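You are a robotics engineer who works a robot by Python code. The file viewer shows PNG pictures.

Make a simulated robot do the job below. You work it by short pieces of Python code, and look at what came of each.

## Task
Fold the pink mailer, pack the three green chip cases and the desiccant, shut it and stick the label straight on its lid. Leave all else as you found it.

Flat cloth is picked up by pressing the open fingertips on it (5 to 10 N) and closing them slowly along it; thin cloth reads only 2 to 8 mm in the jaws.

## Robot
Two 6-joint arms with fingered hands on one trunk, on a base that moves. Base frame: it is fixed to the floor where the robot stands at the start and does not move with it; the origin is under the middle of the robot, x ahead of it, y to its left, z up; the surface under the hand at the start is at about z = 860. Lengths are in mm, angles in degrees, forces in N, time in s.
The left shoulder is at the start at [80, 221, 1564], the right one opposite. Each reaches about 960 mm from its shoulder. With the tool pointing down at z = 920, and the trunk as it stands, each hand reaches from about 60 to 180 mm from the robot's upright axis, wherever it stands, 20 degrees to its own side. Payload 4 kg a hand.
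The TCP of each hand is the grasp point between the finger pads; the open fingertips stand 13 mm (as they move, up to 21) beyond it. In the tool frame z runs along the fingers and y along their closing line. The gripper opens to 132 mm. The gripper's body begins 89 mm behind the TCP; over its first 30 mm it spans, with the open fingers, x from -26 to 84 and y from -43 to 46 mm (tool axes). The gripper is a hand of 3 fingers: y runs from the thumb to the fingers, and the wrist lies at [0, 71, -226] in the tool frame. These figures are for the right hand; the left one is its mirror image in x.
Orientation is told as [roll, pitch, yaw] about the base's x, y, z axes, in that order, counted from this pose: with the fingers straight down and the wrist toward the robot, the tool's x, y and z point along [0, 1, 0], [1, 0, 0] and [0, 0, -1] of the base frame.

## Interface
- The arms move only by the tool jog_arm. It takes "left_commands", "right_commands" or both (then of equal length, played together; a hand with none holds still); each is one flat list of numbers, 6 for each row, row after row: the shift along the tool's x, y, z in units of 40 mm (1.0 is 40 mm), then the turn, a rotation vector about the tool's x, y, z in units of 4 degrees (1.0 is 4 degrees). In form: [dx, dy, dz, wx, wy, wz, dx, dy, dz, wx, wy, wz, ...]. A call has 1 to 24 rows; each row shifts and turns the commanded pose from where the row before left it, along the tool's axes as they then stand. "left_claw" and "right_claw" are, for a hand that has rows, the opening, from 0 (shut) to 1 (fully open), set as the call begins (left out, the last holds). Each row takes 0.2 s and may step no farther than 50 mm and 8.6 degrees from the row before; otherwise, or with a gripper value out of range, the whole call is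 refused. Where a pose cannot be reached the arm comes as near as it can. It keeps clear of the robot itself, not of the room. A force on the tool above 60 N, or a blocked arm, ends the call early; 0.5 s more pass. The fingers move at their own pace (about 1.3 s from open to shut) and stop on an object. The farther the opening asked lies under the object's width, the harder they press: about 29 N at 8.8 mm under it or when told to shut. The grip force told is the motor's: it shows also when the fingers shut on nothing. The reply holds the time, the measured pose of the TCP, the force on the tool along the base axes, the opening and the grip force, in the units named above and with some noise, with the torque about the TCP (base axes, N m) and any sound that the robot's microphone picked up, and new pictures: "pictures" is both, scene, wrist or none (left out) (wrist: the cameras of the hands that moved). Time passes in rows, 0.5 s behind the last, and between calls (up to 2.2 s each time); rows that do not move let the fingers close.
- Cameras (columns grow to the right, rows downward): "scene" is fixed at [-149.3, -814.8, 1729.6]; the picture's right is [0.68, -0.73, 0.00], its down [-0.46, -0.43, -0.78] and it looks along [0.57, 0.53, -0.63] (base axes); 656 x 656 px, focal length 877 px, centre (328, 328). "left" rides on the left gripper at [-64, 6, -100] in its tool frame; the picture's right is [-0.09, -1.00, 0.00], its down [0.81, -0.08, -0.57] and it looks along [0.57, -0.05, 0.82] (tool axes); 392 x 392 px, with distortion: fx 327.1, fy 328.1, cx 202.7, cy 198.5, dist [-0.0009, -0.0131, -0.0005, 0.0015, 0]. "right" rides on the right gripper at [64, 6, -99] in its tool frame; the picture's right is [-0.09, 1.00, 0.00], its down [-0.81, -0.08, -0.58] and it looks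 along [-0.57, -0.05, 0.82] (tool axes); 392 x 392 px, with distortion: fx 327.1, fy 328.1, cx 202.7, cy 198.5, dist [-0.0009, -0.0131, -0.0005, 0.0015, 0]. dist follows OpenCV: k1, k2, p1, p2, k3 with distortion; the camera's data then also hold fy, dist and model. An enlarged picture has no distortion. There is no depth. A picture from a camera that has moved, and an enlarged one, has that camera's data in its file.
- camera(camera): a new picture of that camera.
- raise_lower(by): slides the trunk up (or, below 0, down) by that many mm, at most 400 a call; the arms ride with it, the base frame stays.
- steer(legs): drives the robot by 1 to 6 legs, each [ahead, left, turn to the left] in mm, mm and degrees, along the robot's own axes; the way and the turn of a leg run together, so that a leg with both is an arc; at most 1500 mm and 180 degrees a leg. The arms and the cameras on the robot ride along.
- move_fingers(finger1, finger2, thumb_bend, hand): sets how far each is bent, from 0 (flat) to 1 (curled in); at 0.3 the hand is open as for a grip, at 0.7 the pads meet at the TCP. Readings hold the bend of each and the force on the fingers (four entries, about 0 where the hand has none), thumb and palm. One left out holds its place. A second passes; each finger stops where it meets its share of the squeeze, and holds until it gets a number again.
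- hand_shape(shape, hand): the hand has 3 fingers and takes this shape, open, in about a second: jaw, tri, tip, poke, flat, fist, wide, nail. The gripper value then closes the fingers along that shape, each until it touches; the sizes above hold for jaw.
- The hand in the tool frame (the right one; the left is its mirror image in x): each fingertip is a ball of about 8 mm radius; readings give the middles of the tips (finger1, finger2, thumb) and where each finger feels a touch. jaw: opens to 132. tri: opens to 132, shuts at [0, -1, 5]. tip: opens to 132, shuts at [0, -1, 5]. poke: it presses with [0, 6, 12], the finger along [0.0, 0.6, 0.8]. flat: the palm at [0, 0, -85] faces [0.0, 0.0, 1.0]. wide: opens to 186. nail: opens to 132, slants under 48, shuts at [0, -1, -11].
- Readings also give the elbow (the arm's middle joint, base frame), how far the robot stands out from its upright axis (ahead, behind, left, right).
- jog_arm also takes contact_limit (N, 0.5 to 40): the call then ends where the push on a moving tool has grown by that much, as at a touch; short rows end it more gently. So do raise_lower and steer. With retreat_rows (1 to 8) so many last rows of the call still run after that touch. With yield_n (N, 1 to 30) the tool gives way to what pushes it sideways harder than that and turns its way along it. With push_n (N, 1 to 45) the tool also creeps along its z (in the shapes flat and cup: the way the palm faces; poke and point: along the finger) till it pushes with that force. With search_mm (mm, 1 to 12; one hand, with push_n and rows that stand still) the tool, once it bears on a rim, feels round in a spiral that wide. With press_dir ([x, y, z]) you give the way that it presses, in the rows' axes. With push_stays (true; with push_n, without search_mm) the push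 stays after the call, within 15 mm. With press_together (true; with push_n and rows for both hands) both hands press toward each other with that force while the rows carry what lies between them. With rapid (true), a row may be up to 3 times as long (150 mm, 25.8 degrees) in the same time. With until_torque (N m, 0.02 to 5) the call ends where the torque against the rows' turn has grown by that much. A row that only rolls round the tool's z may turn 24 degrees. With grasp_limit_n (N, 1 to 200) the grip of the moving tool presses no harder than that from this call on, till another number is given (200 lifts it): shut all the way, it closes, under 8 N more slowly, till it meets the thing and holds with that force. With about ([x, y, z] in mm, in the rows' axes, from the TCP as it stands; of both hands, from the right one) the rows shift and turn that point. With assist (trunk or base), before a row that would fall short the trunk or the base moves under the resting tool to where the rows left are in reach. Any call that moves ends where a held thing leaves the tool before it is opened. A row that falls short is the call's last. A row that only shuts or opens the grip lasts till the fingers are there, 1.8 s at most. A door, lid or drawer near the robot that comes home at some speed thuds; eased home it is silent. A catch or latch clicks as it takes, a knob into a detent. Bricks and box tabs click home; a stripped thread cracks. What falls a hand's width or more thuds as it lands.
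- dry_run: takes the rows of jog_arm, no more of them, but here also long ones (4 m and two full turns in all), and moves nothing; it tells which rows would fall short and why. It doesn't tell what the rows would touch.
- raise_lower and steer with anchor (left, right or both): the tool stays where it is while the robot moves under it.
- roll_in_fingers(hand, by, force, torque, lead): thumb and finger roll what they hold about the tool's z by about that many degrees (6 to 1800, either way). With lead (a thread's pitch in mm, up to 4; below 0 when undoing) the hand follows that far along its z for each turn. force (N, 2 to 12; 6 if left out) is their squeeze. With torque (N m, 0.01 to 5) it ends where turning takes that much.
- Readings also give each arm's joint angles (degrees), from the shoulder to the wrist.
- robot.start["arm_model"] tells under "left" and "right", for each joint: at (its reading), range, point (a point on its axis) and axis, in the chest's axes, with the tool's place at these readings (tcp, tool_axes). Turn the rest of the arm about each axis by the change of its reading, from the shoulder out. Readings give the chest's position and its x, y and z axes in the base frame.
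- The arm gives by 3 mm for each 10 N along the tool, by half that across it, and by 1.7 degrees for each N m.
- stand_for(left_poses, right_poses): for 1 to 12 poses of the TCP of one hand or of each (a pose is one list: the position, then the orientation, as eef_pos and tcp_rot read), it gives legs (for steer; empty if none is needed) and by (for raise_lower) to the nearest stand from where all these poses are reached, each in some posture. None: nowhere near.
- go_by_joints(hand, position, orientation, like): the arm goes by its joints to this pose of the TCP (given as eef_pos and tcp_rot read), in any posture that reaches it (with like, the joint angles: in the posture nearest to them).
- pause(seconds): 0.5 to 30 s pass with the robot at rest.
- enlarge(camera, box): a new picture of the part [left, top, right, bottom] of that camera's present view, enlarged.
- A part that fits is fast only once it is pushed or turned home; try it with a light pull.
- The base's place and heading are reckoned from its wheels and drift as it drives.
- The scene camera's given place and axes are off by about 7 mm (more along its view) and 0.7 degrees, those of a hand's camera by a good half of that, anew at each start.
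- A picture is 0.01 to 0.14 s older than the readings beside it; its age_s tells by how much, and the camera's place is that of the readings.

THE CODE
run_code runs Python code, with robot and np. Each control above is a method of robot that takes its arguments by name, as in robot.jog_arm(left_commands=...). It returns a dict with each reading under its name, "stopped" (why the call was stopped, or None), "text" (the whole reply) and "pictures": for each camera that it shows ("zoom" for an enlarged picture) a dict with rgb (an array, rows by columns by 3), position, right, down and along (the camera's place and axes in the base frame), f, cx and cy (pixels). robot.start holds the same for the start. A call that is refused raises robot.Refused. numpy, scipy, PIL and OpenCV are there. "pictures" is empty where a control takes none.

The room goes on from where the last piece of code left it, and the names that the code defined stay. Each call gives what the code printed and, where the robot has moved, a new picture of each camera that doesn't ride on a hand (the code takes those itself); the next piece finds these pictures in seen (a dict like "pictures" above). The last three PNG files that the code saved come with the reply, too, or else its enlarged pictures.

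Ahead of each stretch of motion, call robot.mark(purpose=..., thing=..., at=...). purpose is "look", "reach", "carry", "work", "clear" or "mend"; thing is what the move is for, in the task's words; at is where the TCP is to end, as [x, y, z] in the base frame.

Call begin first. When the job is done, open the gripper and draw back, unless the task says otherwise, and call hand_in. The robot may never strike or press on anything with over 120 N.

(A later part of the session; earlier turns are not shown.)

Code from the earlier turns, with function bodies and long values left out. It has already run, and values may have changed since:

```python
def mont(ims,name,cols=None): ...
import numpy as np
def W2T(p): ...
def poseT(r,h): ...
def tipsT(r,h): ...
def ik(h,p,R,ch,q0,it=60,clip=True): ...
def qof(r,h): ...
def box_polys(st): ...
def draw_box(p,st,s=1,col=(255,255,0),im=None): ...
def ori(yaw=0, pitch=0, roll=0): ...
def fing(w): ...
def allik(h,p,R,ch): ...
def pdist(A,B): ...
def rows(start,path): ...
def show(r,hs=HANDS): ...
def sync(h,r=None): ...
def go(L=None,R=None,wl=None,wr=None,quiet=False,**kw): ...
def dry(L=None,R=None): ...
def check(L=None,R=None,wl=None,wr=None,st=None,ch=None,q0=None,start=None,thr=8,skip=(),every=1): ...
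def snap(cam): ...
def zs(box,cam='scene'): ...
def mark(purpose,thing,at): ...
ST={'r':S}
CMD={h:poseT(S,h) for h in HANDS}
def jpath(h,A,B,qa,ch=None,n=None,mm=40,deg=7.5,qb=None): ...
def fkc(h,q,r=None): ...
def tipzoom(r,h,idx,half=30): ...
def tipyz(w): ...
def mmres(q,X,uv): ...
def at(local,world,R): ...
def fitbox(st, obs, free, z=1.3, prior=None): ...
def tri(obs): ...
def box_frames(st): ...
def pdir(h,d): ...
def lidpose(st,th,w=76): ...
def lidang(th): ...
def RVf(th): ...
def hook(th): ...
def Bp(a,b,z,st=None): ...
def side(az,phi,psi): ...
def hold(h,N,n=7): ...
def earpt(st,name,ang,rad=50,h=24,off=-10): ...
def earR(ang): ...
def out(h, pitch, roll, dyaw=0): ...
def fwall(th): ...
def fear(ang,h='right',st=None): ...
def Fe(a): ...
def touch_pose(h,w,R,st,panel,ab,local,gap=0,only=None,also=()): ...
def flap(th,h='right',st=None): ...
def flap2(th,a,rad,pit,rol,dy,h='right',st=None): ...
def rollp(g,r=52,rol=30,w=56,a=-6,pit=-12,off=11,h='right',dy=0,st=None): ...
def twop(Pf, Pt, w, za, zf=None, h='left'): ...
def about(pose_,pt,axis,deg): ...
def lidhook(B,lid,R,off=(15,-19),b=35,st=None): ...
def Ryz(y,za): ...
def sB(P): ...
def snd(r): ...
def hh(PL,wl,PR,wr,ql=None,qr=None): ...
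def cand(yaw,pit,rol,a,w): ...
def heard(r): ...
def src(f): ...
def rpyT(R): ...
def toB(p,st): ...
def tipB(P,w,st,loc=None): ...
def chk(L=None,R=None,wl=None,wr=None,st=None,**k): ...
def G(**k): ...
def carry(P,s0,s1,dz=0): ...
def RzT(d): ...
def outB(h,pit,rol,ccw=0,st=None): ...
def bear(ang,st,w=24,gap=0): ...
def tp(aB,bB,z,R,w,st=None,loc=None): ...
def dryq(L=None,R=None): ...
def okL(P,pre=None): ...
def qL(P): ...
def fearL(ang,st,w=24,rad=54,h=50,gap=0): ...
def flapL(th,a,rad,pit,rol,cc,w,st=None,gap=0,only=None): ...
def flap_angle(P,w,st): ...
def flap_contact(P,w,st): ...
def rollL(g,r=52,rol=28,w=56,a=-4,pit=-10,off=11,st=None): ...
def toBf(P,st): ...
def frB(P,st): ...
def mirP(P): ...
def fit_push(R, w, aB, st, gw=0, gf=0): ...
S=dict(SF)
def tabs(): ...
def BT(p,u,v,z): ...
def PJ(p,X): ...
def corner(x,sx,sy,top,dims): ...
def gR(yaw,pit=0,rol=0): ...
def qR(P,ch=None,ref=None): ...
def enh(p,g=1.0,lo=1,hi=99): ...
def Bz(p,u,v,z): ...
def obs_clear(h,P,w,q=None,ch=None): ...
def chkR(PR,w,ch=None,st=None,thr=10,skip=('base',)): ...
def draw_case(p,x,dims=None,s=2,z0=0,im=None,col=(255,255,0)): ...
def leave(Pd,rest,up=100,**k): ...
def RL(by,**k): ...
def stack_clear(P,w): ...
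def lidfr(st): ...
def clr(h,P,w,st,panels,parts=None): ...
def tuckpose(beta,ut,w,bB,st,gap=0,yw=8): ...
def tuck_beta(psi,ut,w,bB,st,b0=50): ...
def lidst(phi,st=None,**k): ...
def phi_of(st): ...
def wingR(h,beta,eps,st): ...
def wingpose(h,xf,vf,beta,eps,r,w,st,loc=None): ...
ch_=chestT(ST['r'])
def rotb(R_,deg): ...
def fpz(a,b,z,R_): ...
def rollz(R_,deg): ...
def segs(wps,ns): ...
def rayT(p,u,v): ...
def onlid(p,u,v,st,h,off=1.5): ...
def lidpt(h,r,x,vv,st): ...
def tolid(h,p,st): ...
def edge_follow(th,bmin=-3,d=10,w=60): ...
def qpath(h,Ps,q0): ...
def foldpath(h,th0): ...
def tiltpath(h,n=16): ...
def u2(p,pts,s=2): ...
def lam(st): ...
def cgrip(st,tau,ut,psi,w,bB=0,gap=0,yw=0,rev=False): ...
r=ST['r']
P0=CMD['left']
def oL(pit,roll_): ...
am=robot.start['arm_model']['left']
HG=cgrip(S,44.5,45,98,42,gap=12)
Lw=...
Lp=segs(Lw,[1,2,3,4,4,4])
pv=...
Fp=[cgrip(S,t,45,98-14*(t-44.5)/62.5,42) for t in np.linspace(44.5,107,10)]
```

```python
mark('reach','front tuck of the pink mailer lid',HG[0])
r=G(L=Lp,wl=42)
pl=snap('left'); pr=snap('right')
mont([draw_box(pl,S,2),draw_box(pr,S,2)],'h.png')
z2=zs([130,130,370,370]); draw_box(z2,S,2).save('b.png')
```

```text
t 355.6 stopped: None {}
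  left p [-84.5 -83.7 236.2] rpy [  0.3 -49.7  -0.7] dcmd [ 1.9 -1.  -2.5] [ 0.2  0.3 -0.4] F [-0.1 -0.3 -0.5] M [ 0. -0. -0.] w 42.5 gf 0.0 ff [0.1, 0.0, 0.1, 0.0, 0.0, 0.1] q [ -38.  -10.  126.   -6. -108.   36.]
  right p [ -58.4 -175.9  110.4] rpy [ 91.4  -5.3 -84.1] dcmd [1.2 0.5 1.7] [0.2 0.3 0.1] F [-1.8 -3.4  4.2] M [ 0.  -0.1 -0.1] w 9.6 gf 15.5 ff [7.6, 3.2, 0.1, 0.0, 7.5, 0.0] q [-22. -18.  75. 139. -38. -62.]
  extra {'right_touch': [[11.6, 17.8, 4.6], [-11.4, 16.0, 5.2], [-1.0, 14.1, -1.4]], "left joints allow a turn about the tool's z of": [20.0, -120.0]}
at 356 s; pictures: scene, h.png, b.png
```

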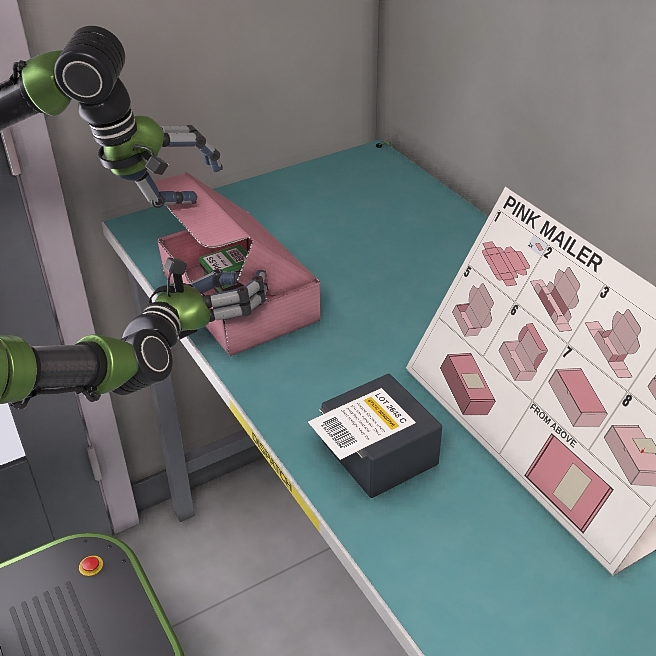

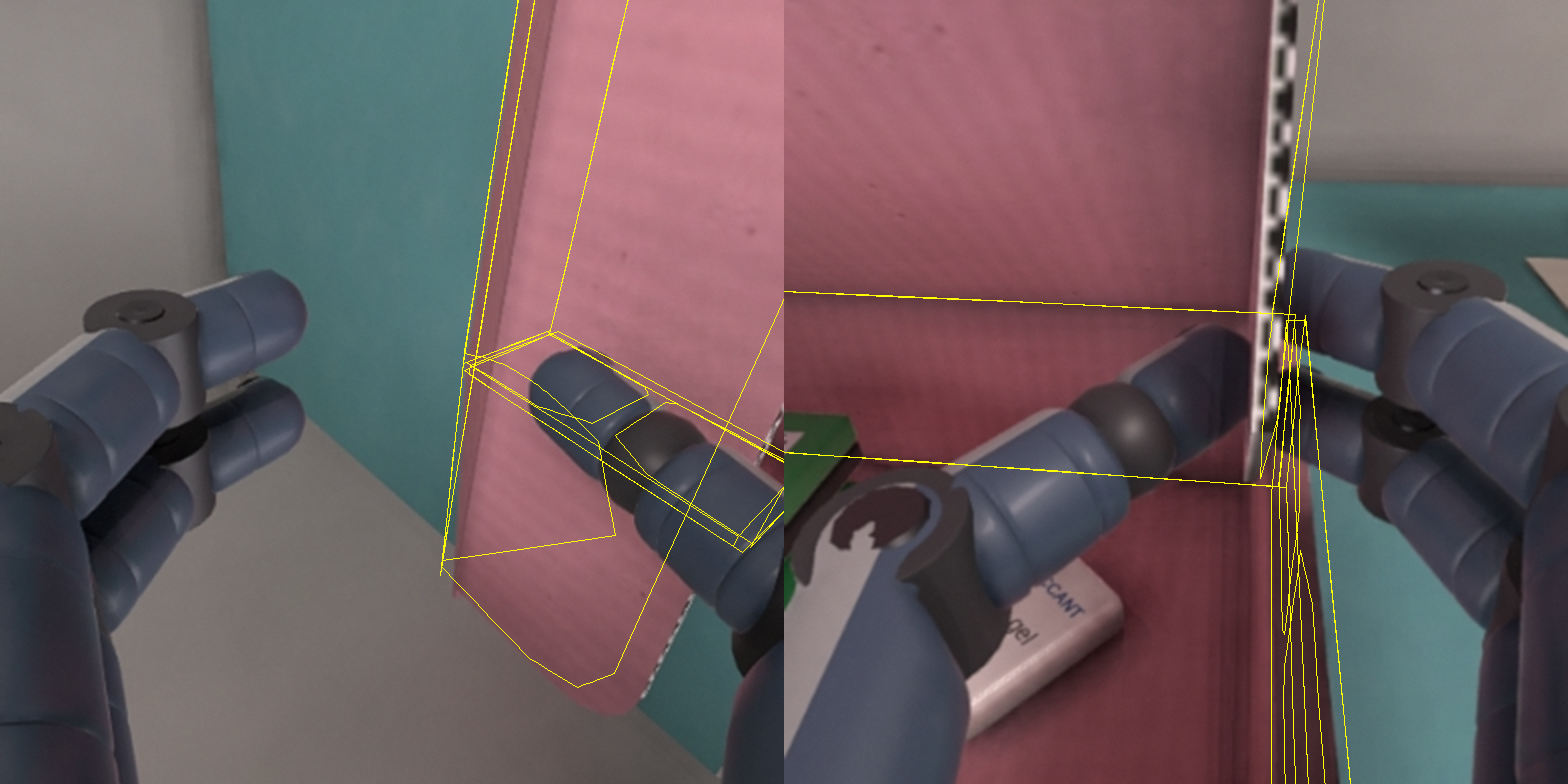

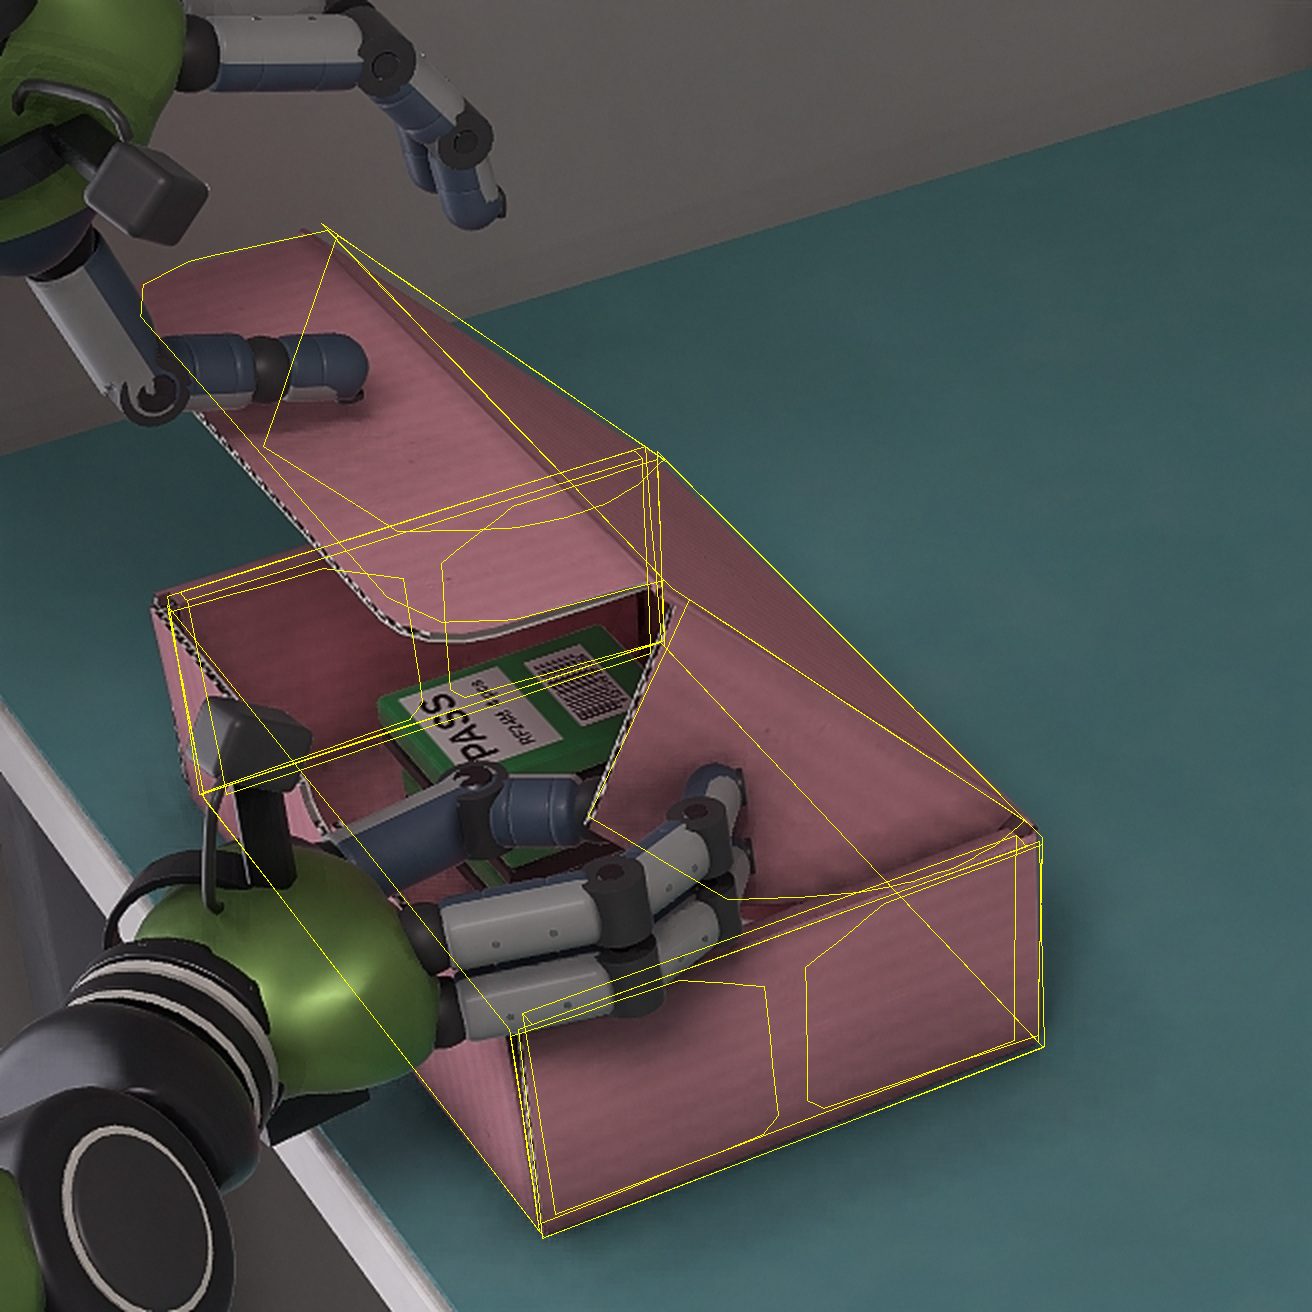

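```python
from scipy.optimize import least_squares
def feats(st):
    po=box_polys(st)
    return np.array([po['oL'][3],po['oR'][0] if po['oR'][0][0]<po['oR'][1][0] else po['oR'][1],po['oR'][2] if po['oR'][2][0]>po['oR'][3][0] else po['oR'][3],po['oR'][1] if po['oR'][0][0]<po['oR'][1][0] else po['oR'][0],po['lid'][2],po['lid'][1],po['tuck'][3]])
f0_=np.array([PJ(z2,X) for X in feats(S)])*2; print(f0_)
d_=np.array([[-12,7],[1,-2],[-4,-6],[-5,-5],[-29,11],[-6,4],[-2,8]])
def res_(x):
    st=dict(S,a=x[0],b=x[1],yaw=x[2],lid=x[3])
    return (np.array([PJ(z2,X) for X in feats(st)])*2-f0_-d_)[:6].ravel()
so=least_squares(res_,[S['a'],S['b'],0,S['lid']]); print(so.x,S['lid'],so.fun)
S2=dict(S,a=so.x[0],b=so.x[1],yaw=so.x[2],lid=so.x[3])
mont([draw_box(pl,S2,2),draw_box(pr,S2,2)],'h.png'); draw_box(z2,S2,2).save('b.png')
```

```text
[[ 167.5  596.1]
 [ 542.9 1238.1]
 [1039.4  841.7]
 [1044.8 1047. ]
 [ 321.   223.6]
 [ 672.3  588.2]
 [ 387.5  597.9]]
[-40.8 -81.1   1.4  45.5] 44.5 [-4.4 -1.1  1.4  1.9 -0.8 -1.1  0.3 -2.3  5.1 -0.  -1.5  2.2]
at 356 s; pictures: h.png, b.png
```

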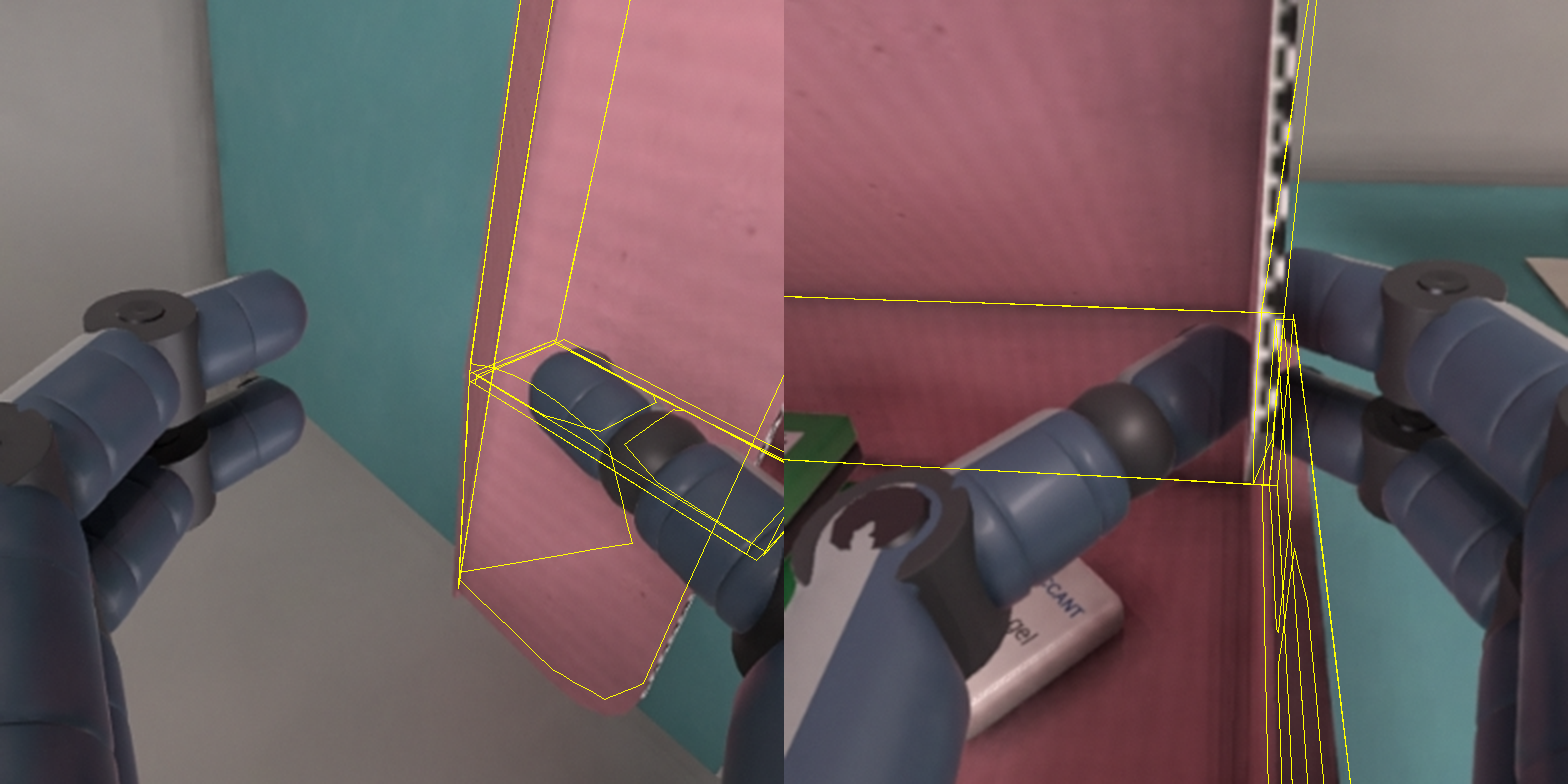

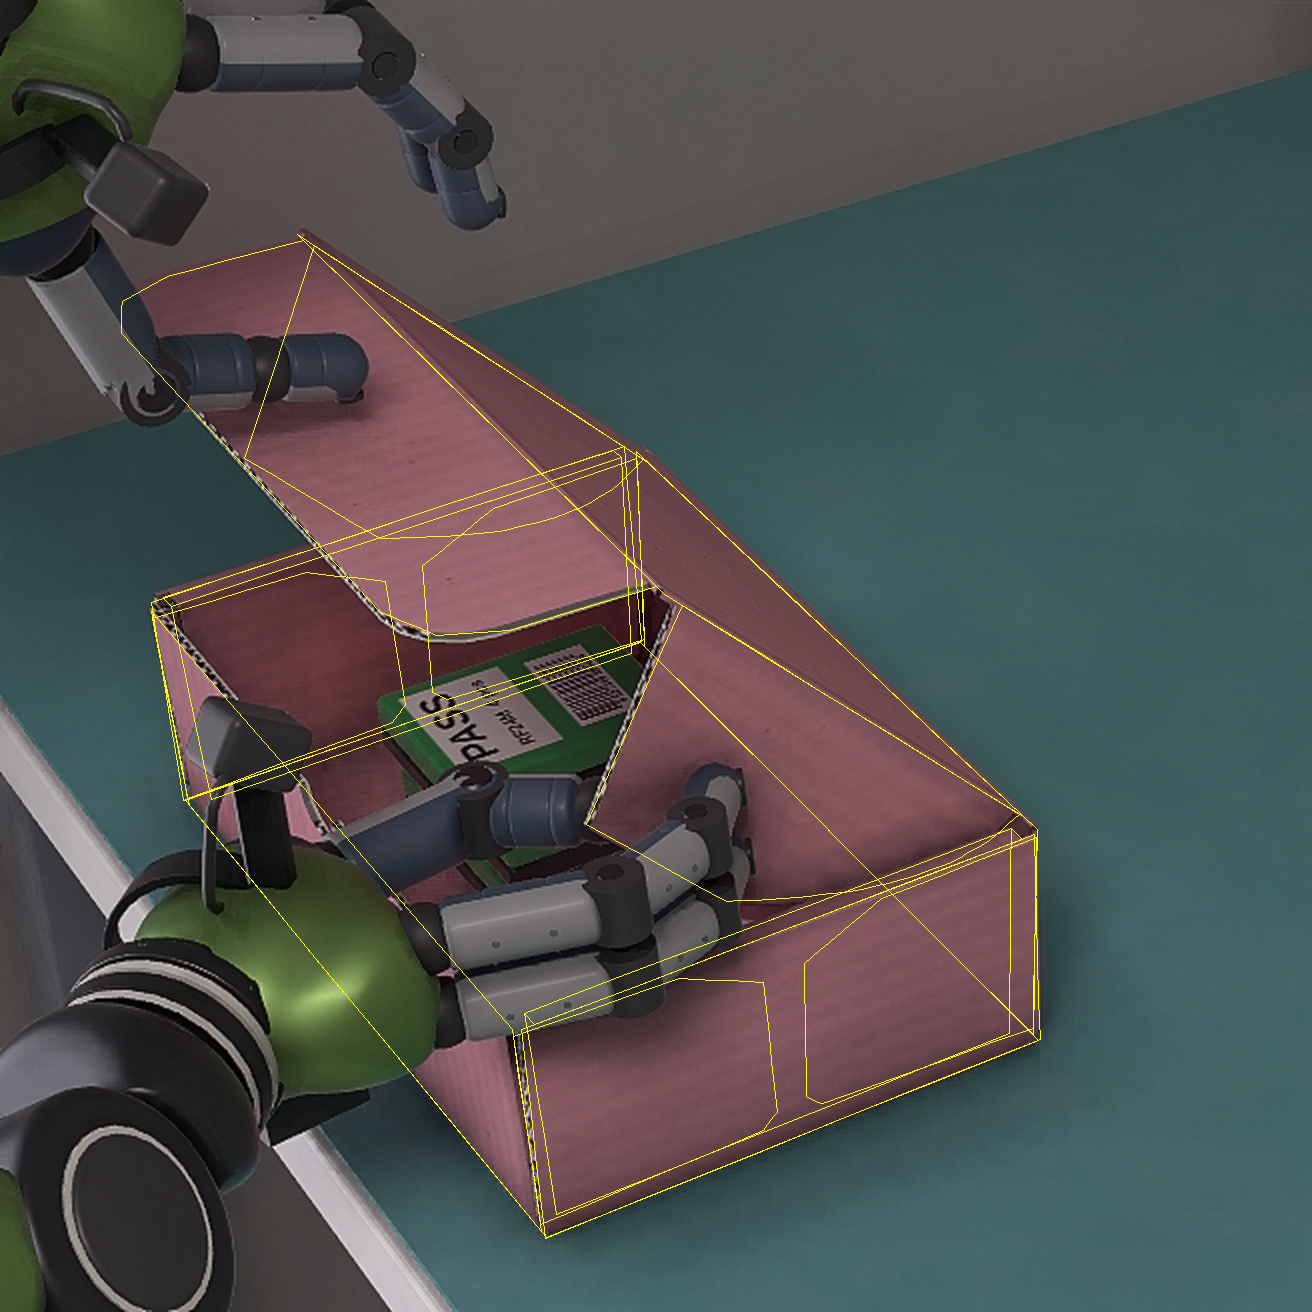

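```python
S.update(S2); S['tuck']=45.5
sync('left')
Fp=[cgrip(S,45.5,45,98,42,gap=4)]+[cgrip(S,t,45,98-13*(t-45.5)/61.5,42) for t in np.linspace(45.5,107,11)]+[cgrip(S,107,47.5,85,42)]
print(dryq(L=Fp), qpath('left',Fp,qof(r,'left'))[-1])
mark('work','fold the front tuck of the pink mailer lid',Fp[-1][0])
r=G(L=Fp)
S['tuck']=107
print([tolid('left',t,S) for t in tipsT(r,'left')])
pl=snap('left'); pr=snap('right')
mont([draw_box(pl,S,2),draw_box(pr,S,2)],'h.png')
z2=zs([130,130,370,370]); draw_box(z2,S,2).save('b.png')
```

```text
ok [ -31.9   -4.4  112.5    1.3 -109.9   34. ]
t 358.7 stopped: None {}
  left p [-75.5 -85.3 173.6] rpy [  0.4 -37.9   1.2] dcmd [-1.  -3.4  1.3] [0.3 0.2 0.1] F [-2.6  0.9  2.3] M [-0.   0.1 -0. ] w 44.8 gf 0.0 ff [0.0, 0.1, 0.0, 0.1, 3.8, 0.0] q [ -33.   -4.  113.    1. -111.   35.]
  right p [ -57.7 -176.4  108.9] rpy [ 91.3  -5.3 -84. ] dcmd [1.8 0.1 0.2] [0.2 0.4 0.2] F [ 1.9 -2.2 -0.7] M [ 0.1 -0.  -0. ] w 9.5 gf 16.2 ff [6.7, 3.2, 0.1, 0.0, 7.6, 0.1] q [-22. -18.  74. 139. -38. -62.]
  extra {'left_touch': [None, None, [-4.3, -34.2, 14.1]], 'right_touch': [[12.1, 18.3, 5.0], [-10.6, 16.4, 4.9], [-0.3, 14.6, -0.7]], "left joints allow a turn about the tool's z of": [20.0, -120.0]}
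[array([ 146. , -125.8,  -10.1]), array([ 145.7, -101.7,  -10.2]), array([ 152.5, -114.3,   50.5])]
at 359 s; pictures: scene, h.png, b.png
```

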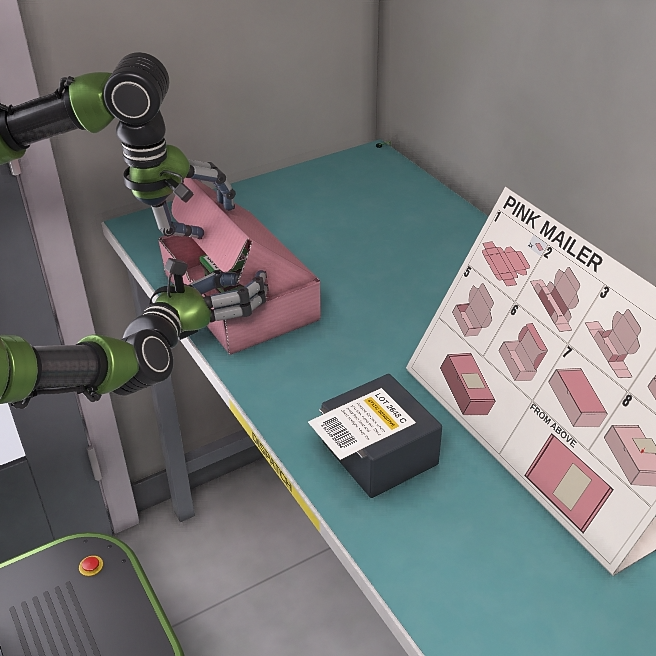

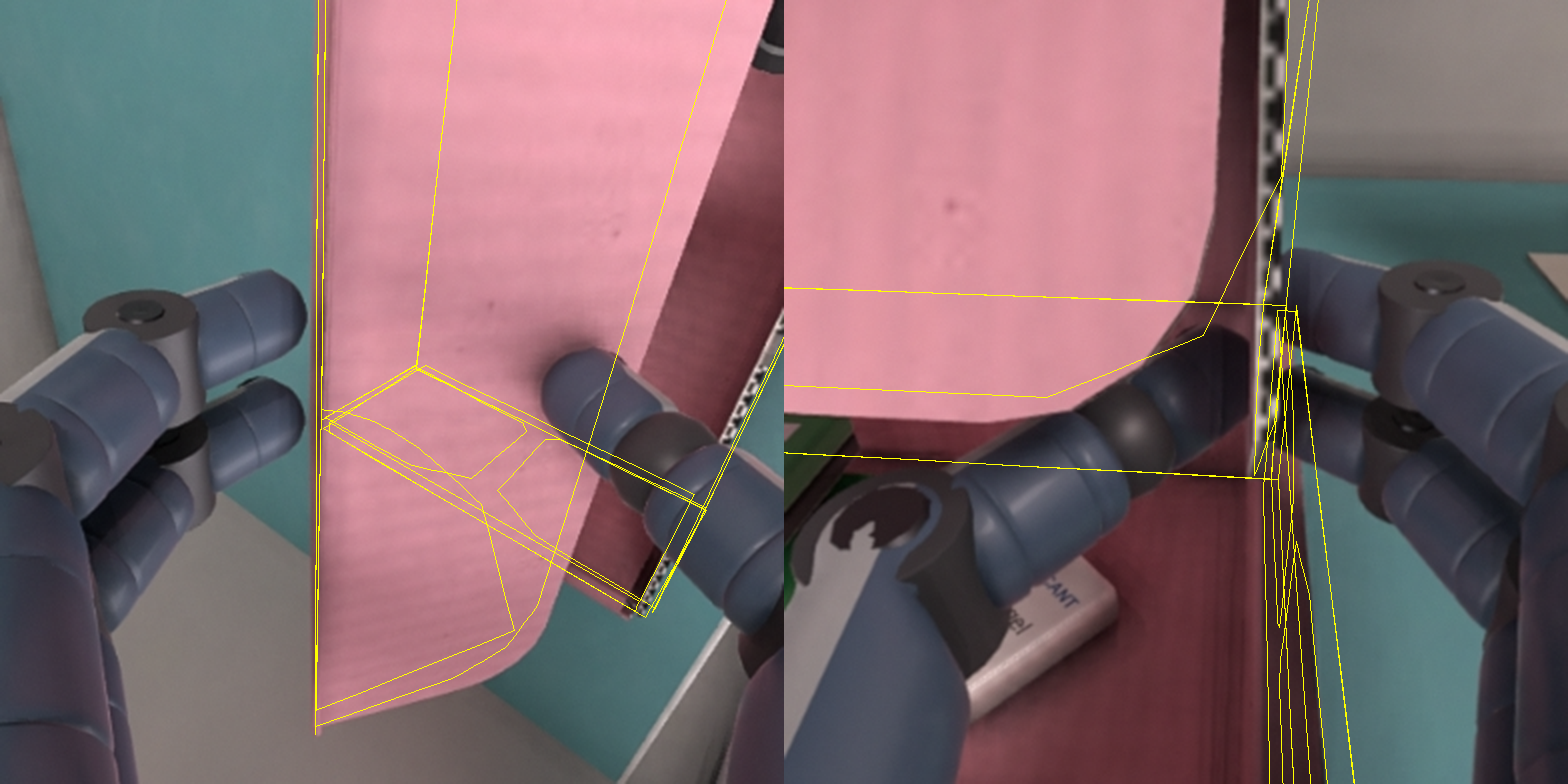

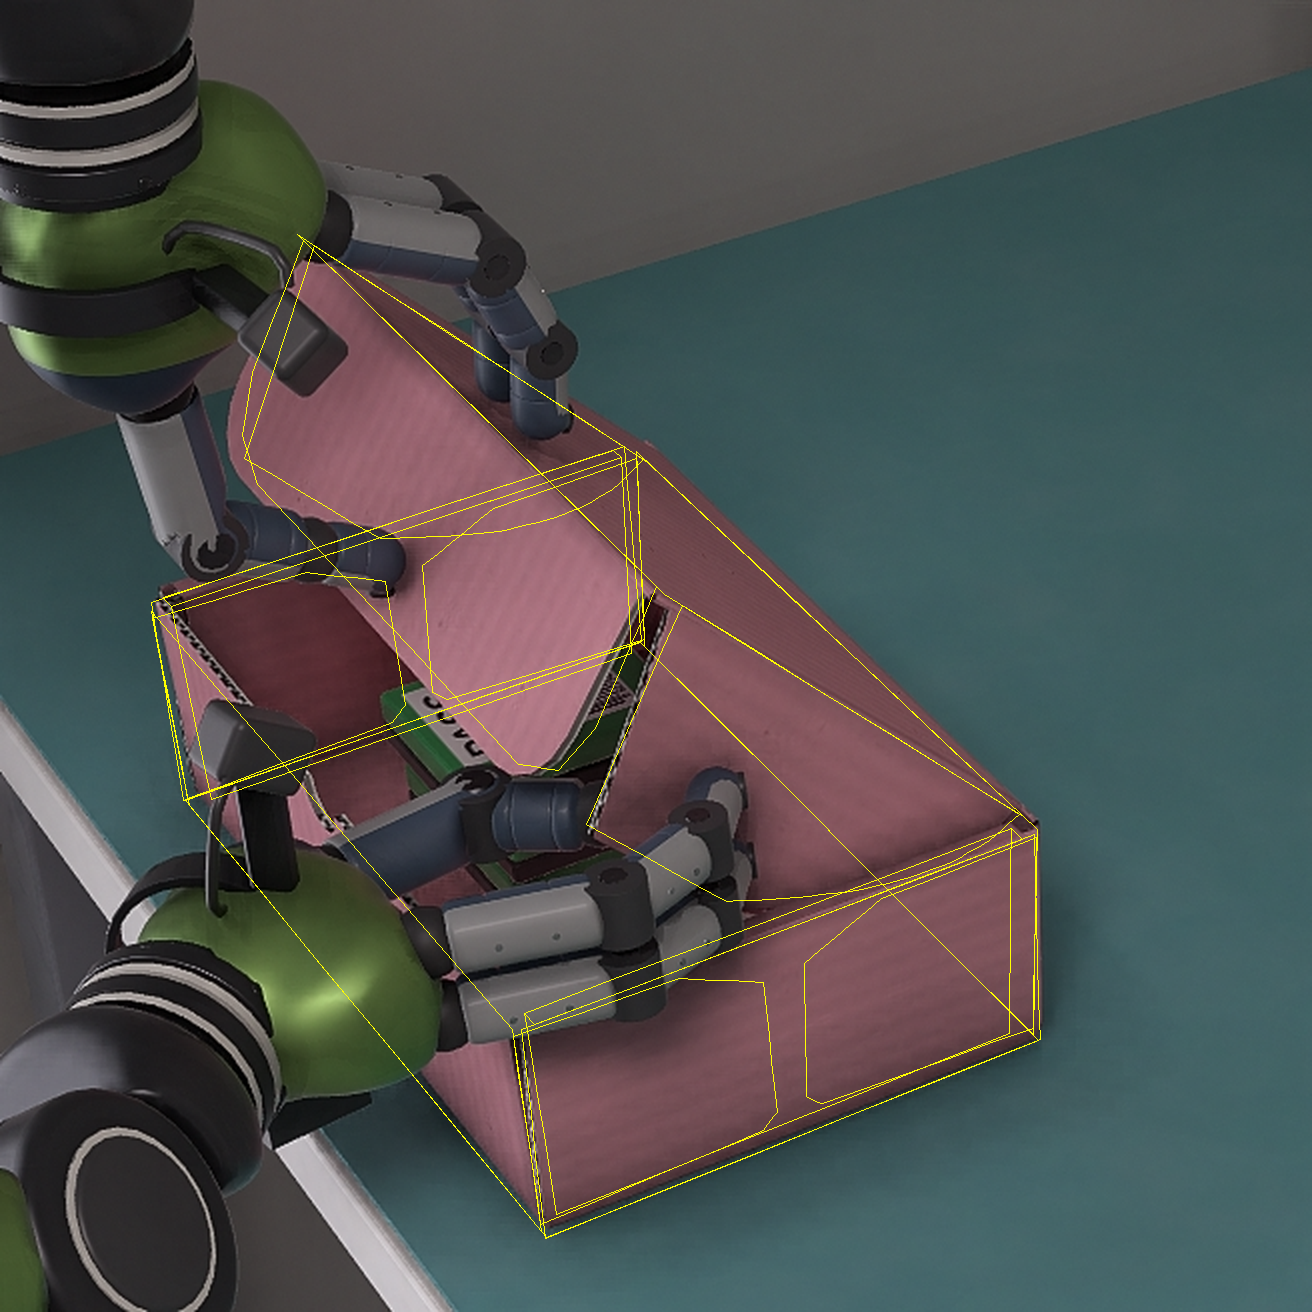

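```python
LAB=dict(a=-59.5,b=-487,yaw=2.0,z=72)
def labpose(d,yaw=0,pit=-90,dz=0,db=0):
    Rz=RzT(LAB['yaw']); R_=Rz@RzT(yaw)@ori(0,pit,0)
    p=np.array([LAB['a'],LAB['b'],LAB['z']+dz])+Rz@np.array([-57.5+d,db,0])
    return (p-R_@np.array([0,0,4.5]),R_)
def dry1(h,P,n=1):
    return dryq(**{('L' if h=='left' else 'R'):[P]})
for yaw in (0,-10,-20):
  for pit in (-90,-80):
    for d in (-30,14):
        P=labpose(d,yaw,pit)
        print(yaw,pit,d,P[0],[np.round(q if not isinstance(q,tuple) else q[0]).tolist() for q in allik('right',P[0],P[1],ch_)],dry1('right',P)[:200])
```

```text
0 -90 -30 [-151.4 -490.2   72. ] [[64.0, -23.0, 84.0, 59.0, -55.0, -100.0], [64.0, -23.0, 84.0, -121.0, 55.0, 80.0]] right hand would fall short: row 1 (row 1: the arm would meet the robot's body; short by 187.0 mm and 48.0 degrees; another posture of the arm reaches
0 -90 14 [-107.5 -488.7   72. ] [[52.0, -20.0, 82.0, 59.0, -46.0, -91.0], [52.0, -20.0, 82.0, -121.0, 46.0, 89.0]] ok
0 -80 -30 [-151.4 -490.2   72.8] [[60.0, -25.0, 93.0, 43.0, -56.0, -83.0], [60.0, -25.0, 93.0, -137.0, 56.0, 97.0]] right hand would fall short: row 1 (row 1: the arm would meet the robot's body; short by 194.0 mm and 50.0 degrees; another posture of the arm reaches
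0 -80 14 [-107.4 -488.7   72.8] [[49.0, -22.0, 91.0, 41.0, -50.0, -72.0], [49.0, -22.0, 91.0, -139.0, 50.0, 108.0]] right hand would fall short: row 1 (row 1: the arm would meet the robot's body; short by 161.0 mm and 43.0 degrees; another posture of the arm reaches
-10 -90 -30 [-151.4 -489.4   72. ] [[56.0, -27.0, 87.0, 62.0, -40.0, -91.0], [56.0, -27.0, 87.0, -118.0, 40.0, 89.0]] right hand would fall short: row 1 (row 1: the arm would meet the robot's body; short by 161.0 mm and 42.0 degrees; another posture of the arm reaches
-10 -90 14 [-107.4 -487.9   72. ] [[43.0, -24.0, 85.0, 59.0, -31.0, -80.0], [43.0, -24.0, 85.0, -121.0, 31.0, 100.0]] right hand would fall short: row 1 (row 1: the arm would meet the robot's body; short by 141.0 mm and 38.0 degrees; another posture of the arm reaches
-10 -80 -30 [-151.3 -489.4   72.8] [[52.0, -29.0, 95.0, 40.0, -43.0, -69.0], [52.0, -29.0, 96.0, -140.0, 43.0, 111.0]] right hand would fall short: row 1 (row 1: the arm would meet the robot's body; short by 169.0 mm and 44.0 degrees; no clear posture reaches the last 
-10 -80 14 [-107.4 -487.9   72.8] [[40.0, -25.0, 93.0, 34.0, -38.0, -54.0], [40.0, -25.0, 93.0, -146.0, 38.0, 126.0]] right hand would fall short: row 1 (row 1: the arm would meet the robot's body; short by 152.0 mm and 41.0 degrees; another posture of the arm reaches
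-20 -90 -30 [-151.2 -488.7   72. ] [[42.0, -30.0, 88.0, 60.0, -21.0, -74.0], [42.0, -30.0, 88.0, -120.0, 21.0, 106.0]] right hand would fall short: row 1 (row 1: the arm would meet the robot's body; short by 123.0 mm and 33.0 degrees; no clear posture reaches the last 
-20 -90 14 [-107.3 -487.1   72. ] [[30.0, -26.0, 86.0, 40.0, -15.0, -48.0], [30.0, -26.0, 86.0, -140.0, 15.0, 132.0]] right hand would fall short: row 1 (row 1: the arm would meet the robot's body; short by 92.0 mm and 26.0 degrees; no clear posture reaches the last p
-20 -80 -30 [-151.2 -488.7   72.8] [[39.0, -32.0, 97.0, 27.0, -30.0, -41.0], [39.0, -32.0, 97.0, -153.0, 30.0, 139.0]] right hand would fall short: row 1 (row 1: the arm would meet the robot's body; short by 136.0 mm and 35.0 degrees; no clear posture reaches the last 
-20 -80 14 [-107.2 -487.1   72.8] [[29.0, -27.0, 94.0, 15.0, -29.0, -22.0]] right hand would fall short: row 1 (row 1: the arm would meet the robot's body; short by 106.0 mm and 29.0 degrees; no clear posture reaches the last
at 359 s; pictures: scene
```

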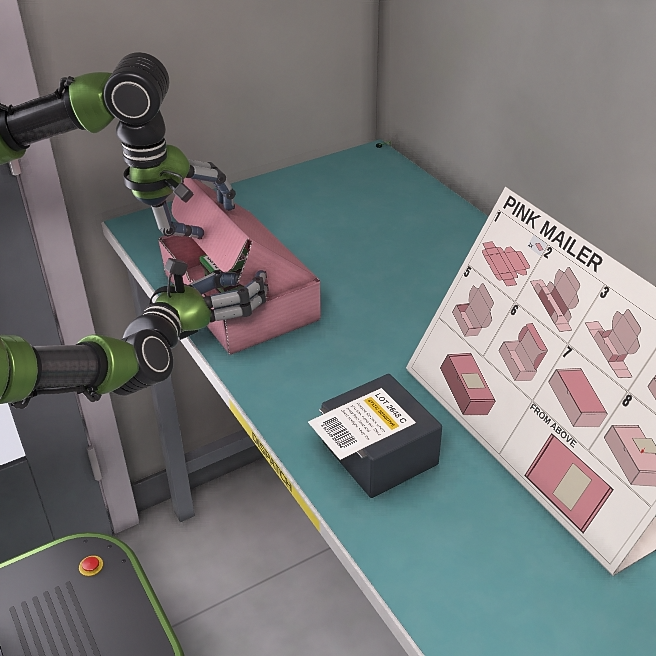

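```python
def dryj(h,P,via):
    return dryq(**{('L' if h=='left' else 'R'):via+[P]})
for yaw in (15,25,35):
  via=[(np.array([-130,-200,130.]),CMD['right'][1]),(np.array([-110,-330,200.]),ori(yaw,-70,0)),(np.array([-100,-480,150.]),ori(yaw,-80,0))]
  for d,dz,pit in ((-25,0,-90),(12,0,-90),(0,60,-70),(-40,60,-70)):
        P=labpose(d,yaw,pit,dz=dz)
        print(yaw,pit,d,P[0],[np.round(q if not isinstance(q,tuple) else q[0]).tolist() for q in allik('right',P[0],P[1],ch_)][:1],dryj('right',P,via)[:160])
```

```text
15 -90 -25 [-146.3 -491.2   72. ] [[67.0, -14.0, 79.0, 54.0, -70.0, -107.0]] right hand would fall short: row 3, 4 (row 3: the arm would meet the robot's body; short by 88.0 mm and 6.0 degrees; another posture of the arm reache
15 -90 12 [-109.3 -489.9   72. ] [[59.0, -12.0, 77.0, 56.0, -64.0, -102.0]] right hand would fall short: row 3, 4 (row 3: the arm would meet the robot's body; short by 88.0 mm and 6.0 degrees; another posture of the arm reache
15 -70 0 [-121.  -490.2  133.5] [[53.0, -19.0, 106.0, 29.0, -78.0, -74.0]] right hand would fall short: row 3, 4 (row 3: the arm would meet the robot's body; short by 88.0 mm and 6.0 degrees; another posture of the arm reache
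15 -70 -40 [-161.  -491.6  133.5] [[61.0, -22.0, 108.0, 30.0, -81.0, -82.0]] right hand would fall short: row 3, 4 (row 3: the arm would meet the robot's body; short by 88.0 mm and 6.0 degrees; another posture of the arm reache
25 -90 -25 [-146.  -491.9   72. ] [[67.0, -9.0, 74.0, 51.0, -77.0, -112.0]] right hand would fall short: row 3, 4 (row 3: the arm would meet the robot's body; short by 77.0 mm and 4.0 degrees; another posture of the arm reache
25 -90 12 [-109.  -490.6   72. ] [[60.0, -6.0, 71.0, 53.0, -72.0, -108.0]] right hand would fall short: row 3, 4 (row 3: the arm would meet the robot's body; short by 77.0 mm and 4.0 degrees; another posture of the arm reache
25 -70 0 [-120.7 -490.9  133.5] [[55.0, -14.0, 102.0, 30.0, -85.0, -84.0]] right hand would fall short: row 3, 4 (row 3: the arm would meet the robot's body; short by 77.0 mm and 4.0 degrees; another posture of the arm reache
25 -70 -40 [-160.7 -492.3  133.5] [[62.0, -17.0, 105.0, 30.0, -88.0, -91.0]] right hand would fall short: row 3, 4 (row 3: the arm would meet the robot's body; short by 77.0 mm and 4.0 degrees; another posture of the arm reache
35 -90 -25 [-145.5 -492.6   72. ] [[66.0, -3.0, 67.0, 48.0, -83.0, -118.0]] right hand would fall short: row 3, 4 (row 3: the arm would meet the robot's body; short by 64.0 mm and 5.0 degrees; another posture of the arm reache
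35 -90 12 [-108.6 -491.3   72. ] [[60.0, -0.0, 65.0, 50.0, -79.0, -114.0]] right hand would fall short: row 3, 4 (row 3: the arm would meet the robot's body; short by 64.0 mm and 5.0 degrees; another posture of the arm reache
35 -70 0 [-120.3 -491.6  133.5] [[55.0, -9.0, 98.0, 30.0, -90.0, -93.0]] right hand would fall short: row 3, 4 (row 3: the arm would meet the robot's body; short by 64.0 mm and 5.0 degrees; another posture of the arm reache
35 -70 -40 [-160.3 -492.9  133.5] [[62.0, -12.0, 100.0, 29.0, -93.0, -98.0]] right hand would fall short: row 3, 4 (row 3: the arm would meet the robot's body; short by 64.0 mm and 5.0 degrees; another posture of the arm reache
at 359 s; pictures: scene
```

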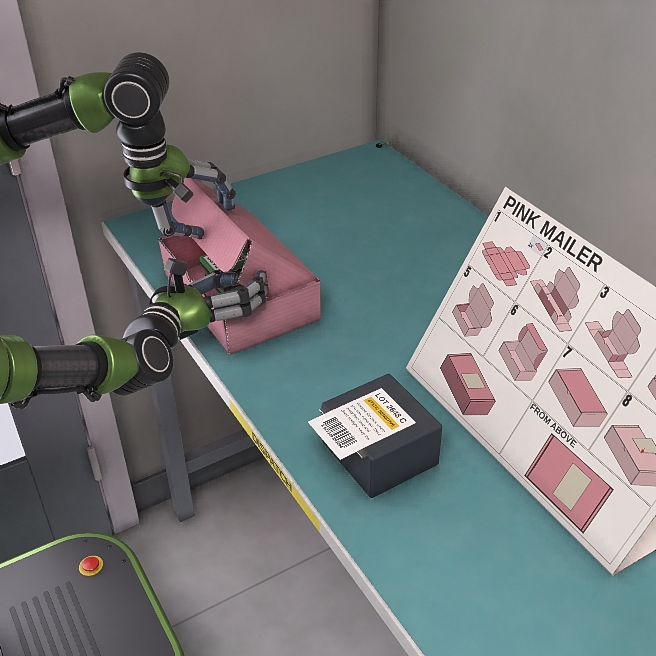

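```python
S['tuck']=103.5
r=ST['r']; sync('right'); P0=CMD['right']; PLn=poseT(r,'left')
def oR_(pit,roll_,yaw=0): return RzT(yaw)@rollz(out('right',pit,0,0),roll_)
print(oR_(-50,-90)-ori(0,-50,0))
YL=25
HLab=labpose(-22,YL,-90)
Rw=[P0,(P0[0]+np.array([-12,-5,0]),P0[1]),(np.array([-112,-188,108.]),oR_(-88,0,5)),(np.array([-135,-235,120.]),oR_(-65,-15,0)),(np.array([-100,-300,160.]),oR_(-45,-60,0)),
    (np.array([-75,-390,185.]),ori(10,-45,0)),(np.array([-105,-480,175.]),ori(27,-60,0)),(np.array([-145,-495,125.]),ori(27,-80,0)),HLab]
Rp=segs(Rw,[1,2,4,7,5,4,4,3])
pv=P0
qs=qpath('right',Rp,qof(r,'right'))
for i,B in enumerate(Rp):
    print(i,B[0],np.round(pdist(pv,B),1),qs[i].round(0),clr('right',B,36,S,['tuck','lid']),clr('right',B,36,S,['F','oR','sR','iR']),hh(PLn,42,B,36),obs_clear('right',B,36)); pv=B
print(dryq(R=Rp[:24])); print(dryq(R=Rp[1::2]+[Rp[-1]]))
```

```text
[[0. 0. 0.]
 [0. 0. 0.]
 [0. 0. 0.]]
0 [ -69.7 -181.4  108.9] [13.  0.] [-22. -19.  75. 139. -39. -62.] ('th', 15.7) ('f2tip', 14.7) (np.float64(53.0), np.str_('th'), np.str_('th')) {}
1 [ -90.9 -184.7  108.4] [21.4  3.2] [-25. -22.  78. 144. -38. -62.] ('th', 13.9) ('f2tip', 13.3) (np.float64(56.6), np.str_('th'), np.str_('th')) {}
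2 [-112. -188.  108.] [21.4  3.2] [-28. -25.  80. 150. -37. -64.] ('thtip', 16.6) ('f2tip', 12.2) (np.float64(61.4), np.str_('th'), np.str_('th')) {}
3 [-117.8 -199.8  111. ] [13.4  6.8] [-25. -29.  88. 136. -29. -50.] ('thtip', 19.6) ('f2tip', 22.0) (np.float64(69.6), np.str_('th'), np.str_('th')) {}
4 [-123.5 -211.5  114. ] [13.4  6.8] [-22. -32.  96. 113. -24. -28.] ('thtip', 27.0) ('thtip', 26.2) (np.float64(69.8), np.str_('cam'), np.str_('cam')) {}
5 [-129.2 -223.2  117. ] [13.4  6.8] [-20. -34. 102.  86. -23.  -0.] ('thtip', 35.5) ('thtip', 28.1) (np.float64(65.0), np.str_('cam'), np.str_('cam')) {}
6 [-135. -235.  120.] [13.4  6.8] [-18. -36. 108.  62. -27.  23.] ('thtip', 44.8) ('thtip', 30.6) (np.float64(61.2), np.str_('cam'), np.str_('cam')) {}
7 [-130.  -244.3  125.7] [12.  7.] [-12. -35. 112.  52. -39.  27.] ('thtip', 46.9) ('thtip', 34.5) (np.float64(55.5), np.str_('cam'), np.str_('cam')) {}
8 [-125.  -253.6  131.4] [12.  7.] [ -7. -34. 115.  44. -49.  29.] ('th', 51.0) ('thtip', 41.0) (np.float64(51.1), np.str_('cam'), np.str_('cam')) {}
9 [-120.  -262.9  137.1] [12.  7.] [ -4. -32. 117.  38. -59.  29.] ('th', 56.9) ('th', 48.8) (np.float64(48.1), np.str_('cam'), np.str_('cam')) {}
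10 [-115.  -272.1  142.9] [12.  7.] [ -3. -30. 119.  33. -67.  29.] ('th', 64.4) ('th', 58.1) (np.float64(46.3), np.str_('cam'), np.str_('cam')) {}
11 [-110.  -281.4  148.6] [12.  7.] [ -2. -28. 121.  28. -76.  29.] ('th', 72.8) ('th', 68.5) (np.float64(45.8), np.str_('cam'), np.str_('cam')) {}
12 [-105.  -290.7  154.3] [12.  7.] [ -1. -25. 122.  23. -84.  27.] ('th', 81.3) ('th', 79.9) (np.float64(46.3), np.str_('cam'), np.str_('cam')) {}
13 [-100. -300.  160.] [12.  7.] [ -2. -22. 123.  19. -91.  26.] ('th', 90.5) ('th', 92.1) (np.float64(47.8), np.str_('cam'), np.str_('cam')) {}
14 [ -95. -318.  165.] [19.3  8. ] [  1. -21. 123.  14. -95.  18.] ('cam', 109.1) ('th', 111.3) (np.float64(60.8), np.str_('cam'), np.str_('cam')) {}
15 [ -90. -336.  170.] [19.3  8. ] [  2. -20. 123.   9. -98.   9.] ('cam', 116.5) ('th', 132.2) (np.float64(75.1), np.str_('cam'), np.str_('cam')) {}
16 [ -85. -354.  175.] [19.3  8. ] [   4.  -18.  123.    4. -100.    1.] ('cam', 125.8) ('th', 154.3) (np.float64(90.7), np.str_('cam'), np.str_('cam')) {}
17 [ -80. -372.  180.] [19.3  8. ] [   6.  -17.  123.   -1. -101.   -8.] ('cam', 137.0) ('th', 176.4) (np.float64(107.6), np.str_('cam'), np.str_('cam')) {}
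18 [ -75. -390.  185.] [19.3  8. ] [   8.  -16.  123.   -6. -101.  -17.] ('cam', 150.2) ('cam', 195.3) (np.float64(125.9), np.str_('cam'), np.str_('cam')) {}
19 [ -82.5 -412.5  182.5] [23.8  5.7] [ 12. -19. 124.  -7. -93. -23.] ('cam', 171.3) ('', 200) (np.float64(151.0), np.str_('cam'), np.str_('cam')) {}
20 [ -90. -435.  180.] [23.8  5.7] [ 17. -22. 124.  -8. -85. -30.] ('cam', 194.6) ('', 200) (np.float64(178.0), np.str_('cam'), np.str_('cam')) {}
21 [ -97.5 -457.5  177.5] [23.8  5.7] [ 23. -25. 123.  -7. -76. -38.] ('', 200) ('', 200) (np.float64(206.3), np.str_('cam'), np.str_('cam')) {}
22 [-105. -480.  175.] [23.8  5.7] [ 30. -26. 122.  -4. -68. -47.] ('', 200) ('', 200) (np.float64(235.8), np.str_('cam'), np.str_('cam')) {}
23 [-115.  -483.8  162.5] [16.4  5. ] [ 34. -29. 119.   1. -58. -52.] ('', 200) ('', 200) (np.float64(247.9), np.str_('cam'), np.str_('cam')) {}
24 [-125.  -487.5  150. ] [16.4  5. ] [ 40. -31. 115.   8. -49. -60.] ('', 200) ('', 200) (np.float64(261.5), np.str_('cam'), np.str_('cam')) {}
25 [-135.  -491.2  137.5] [16.4  5. ] [ 45. -31. 110.  19. -41. -71.] ('', 200) ('', 200) (np.float64(276.1), np.str_('cam'), np.str_('cam')) {}
26 [-145. -495.  125.] [16.4  5. ] [ 52. -31. 105.  34. -36. -87.] ('', 200) ('', 200) (np.float64(290.7), np.str_('cam'), np.str_('f1')) {}
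27 [-144.3 -493.9  107.3] [17.7 12.5] [  61.  -25.   98.   45.  -53. -101.] ('', 200) ('', 200) (np.float64(307.2), np.str_('cam'), np.str_('f1')) {'label': ('thtip', np.float64(18.4))}
28 [-143.6 -492.9   89.7] [17.7 12.5] [  65.  -17.   88.   49.  -67. -107.] ('', 200) ('', 200) (np.float64(321.0), np.str_('cam'), np.str_('f1')) {'label': ('thtip', np.float64(14.8))}
29 [-143.  -491.8   72. ] [17.7 12.5] [  67.   -9.   73.   51.  -77. -112.] ('', 200) ('', 200) (np.float64(332.8), np.str_('cam'), np.str_('f1')) {'label': ('thtip', np.float64(21.5))}
right hand would fall short: row 22, 23, 24 (row 22: the arm would meet the robot's body; short by 8.0 mm and 2.0 degrees; no clear posture reaches th
right hand would fall short: row 11, 12, 13, 14, 15, 16 (row 11: the arm would meet the robot's body; short by 7.0 mm and 2.0 degrees; another posture
at 359 s; pictures: scene
```

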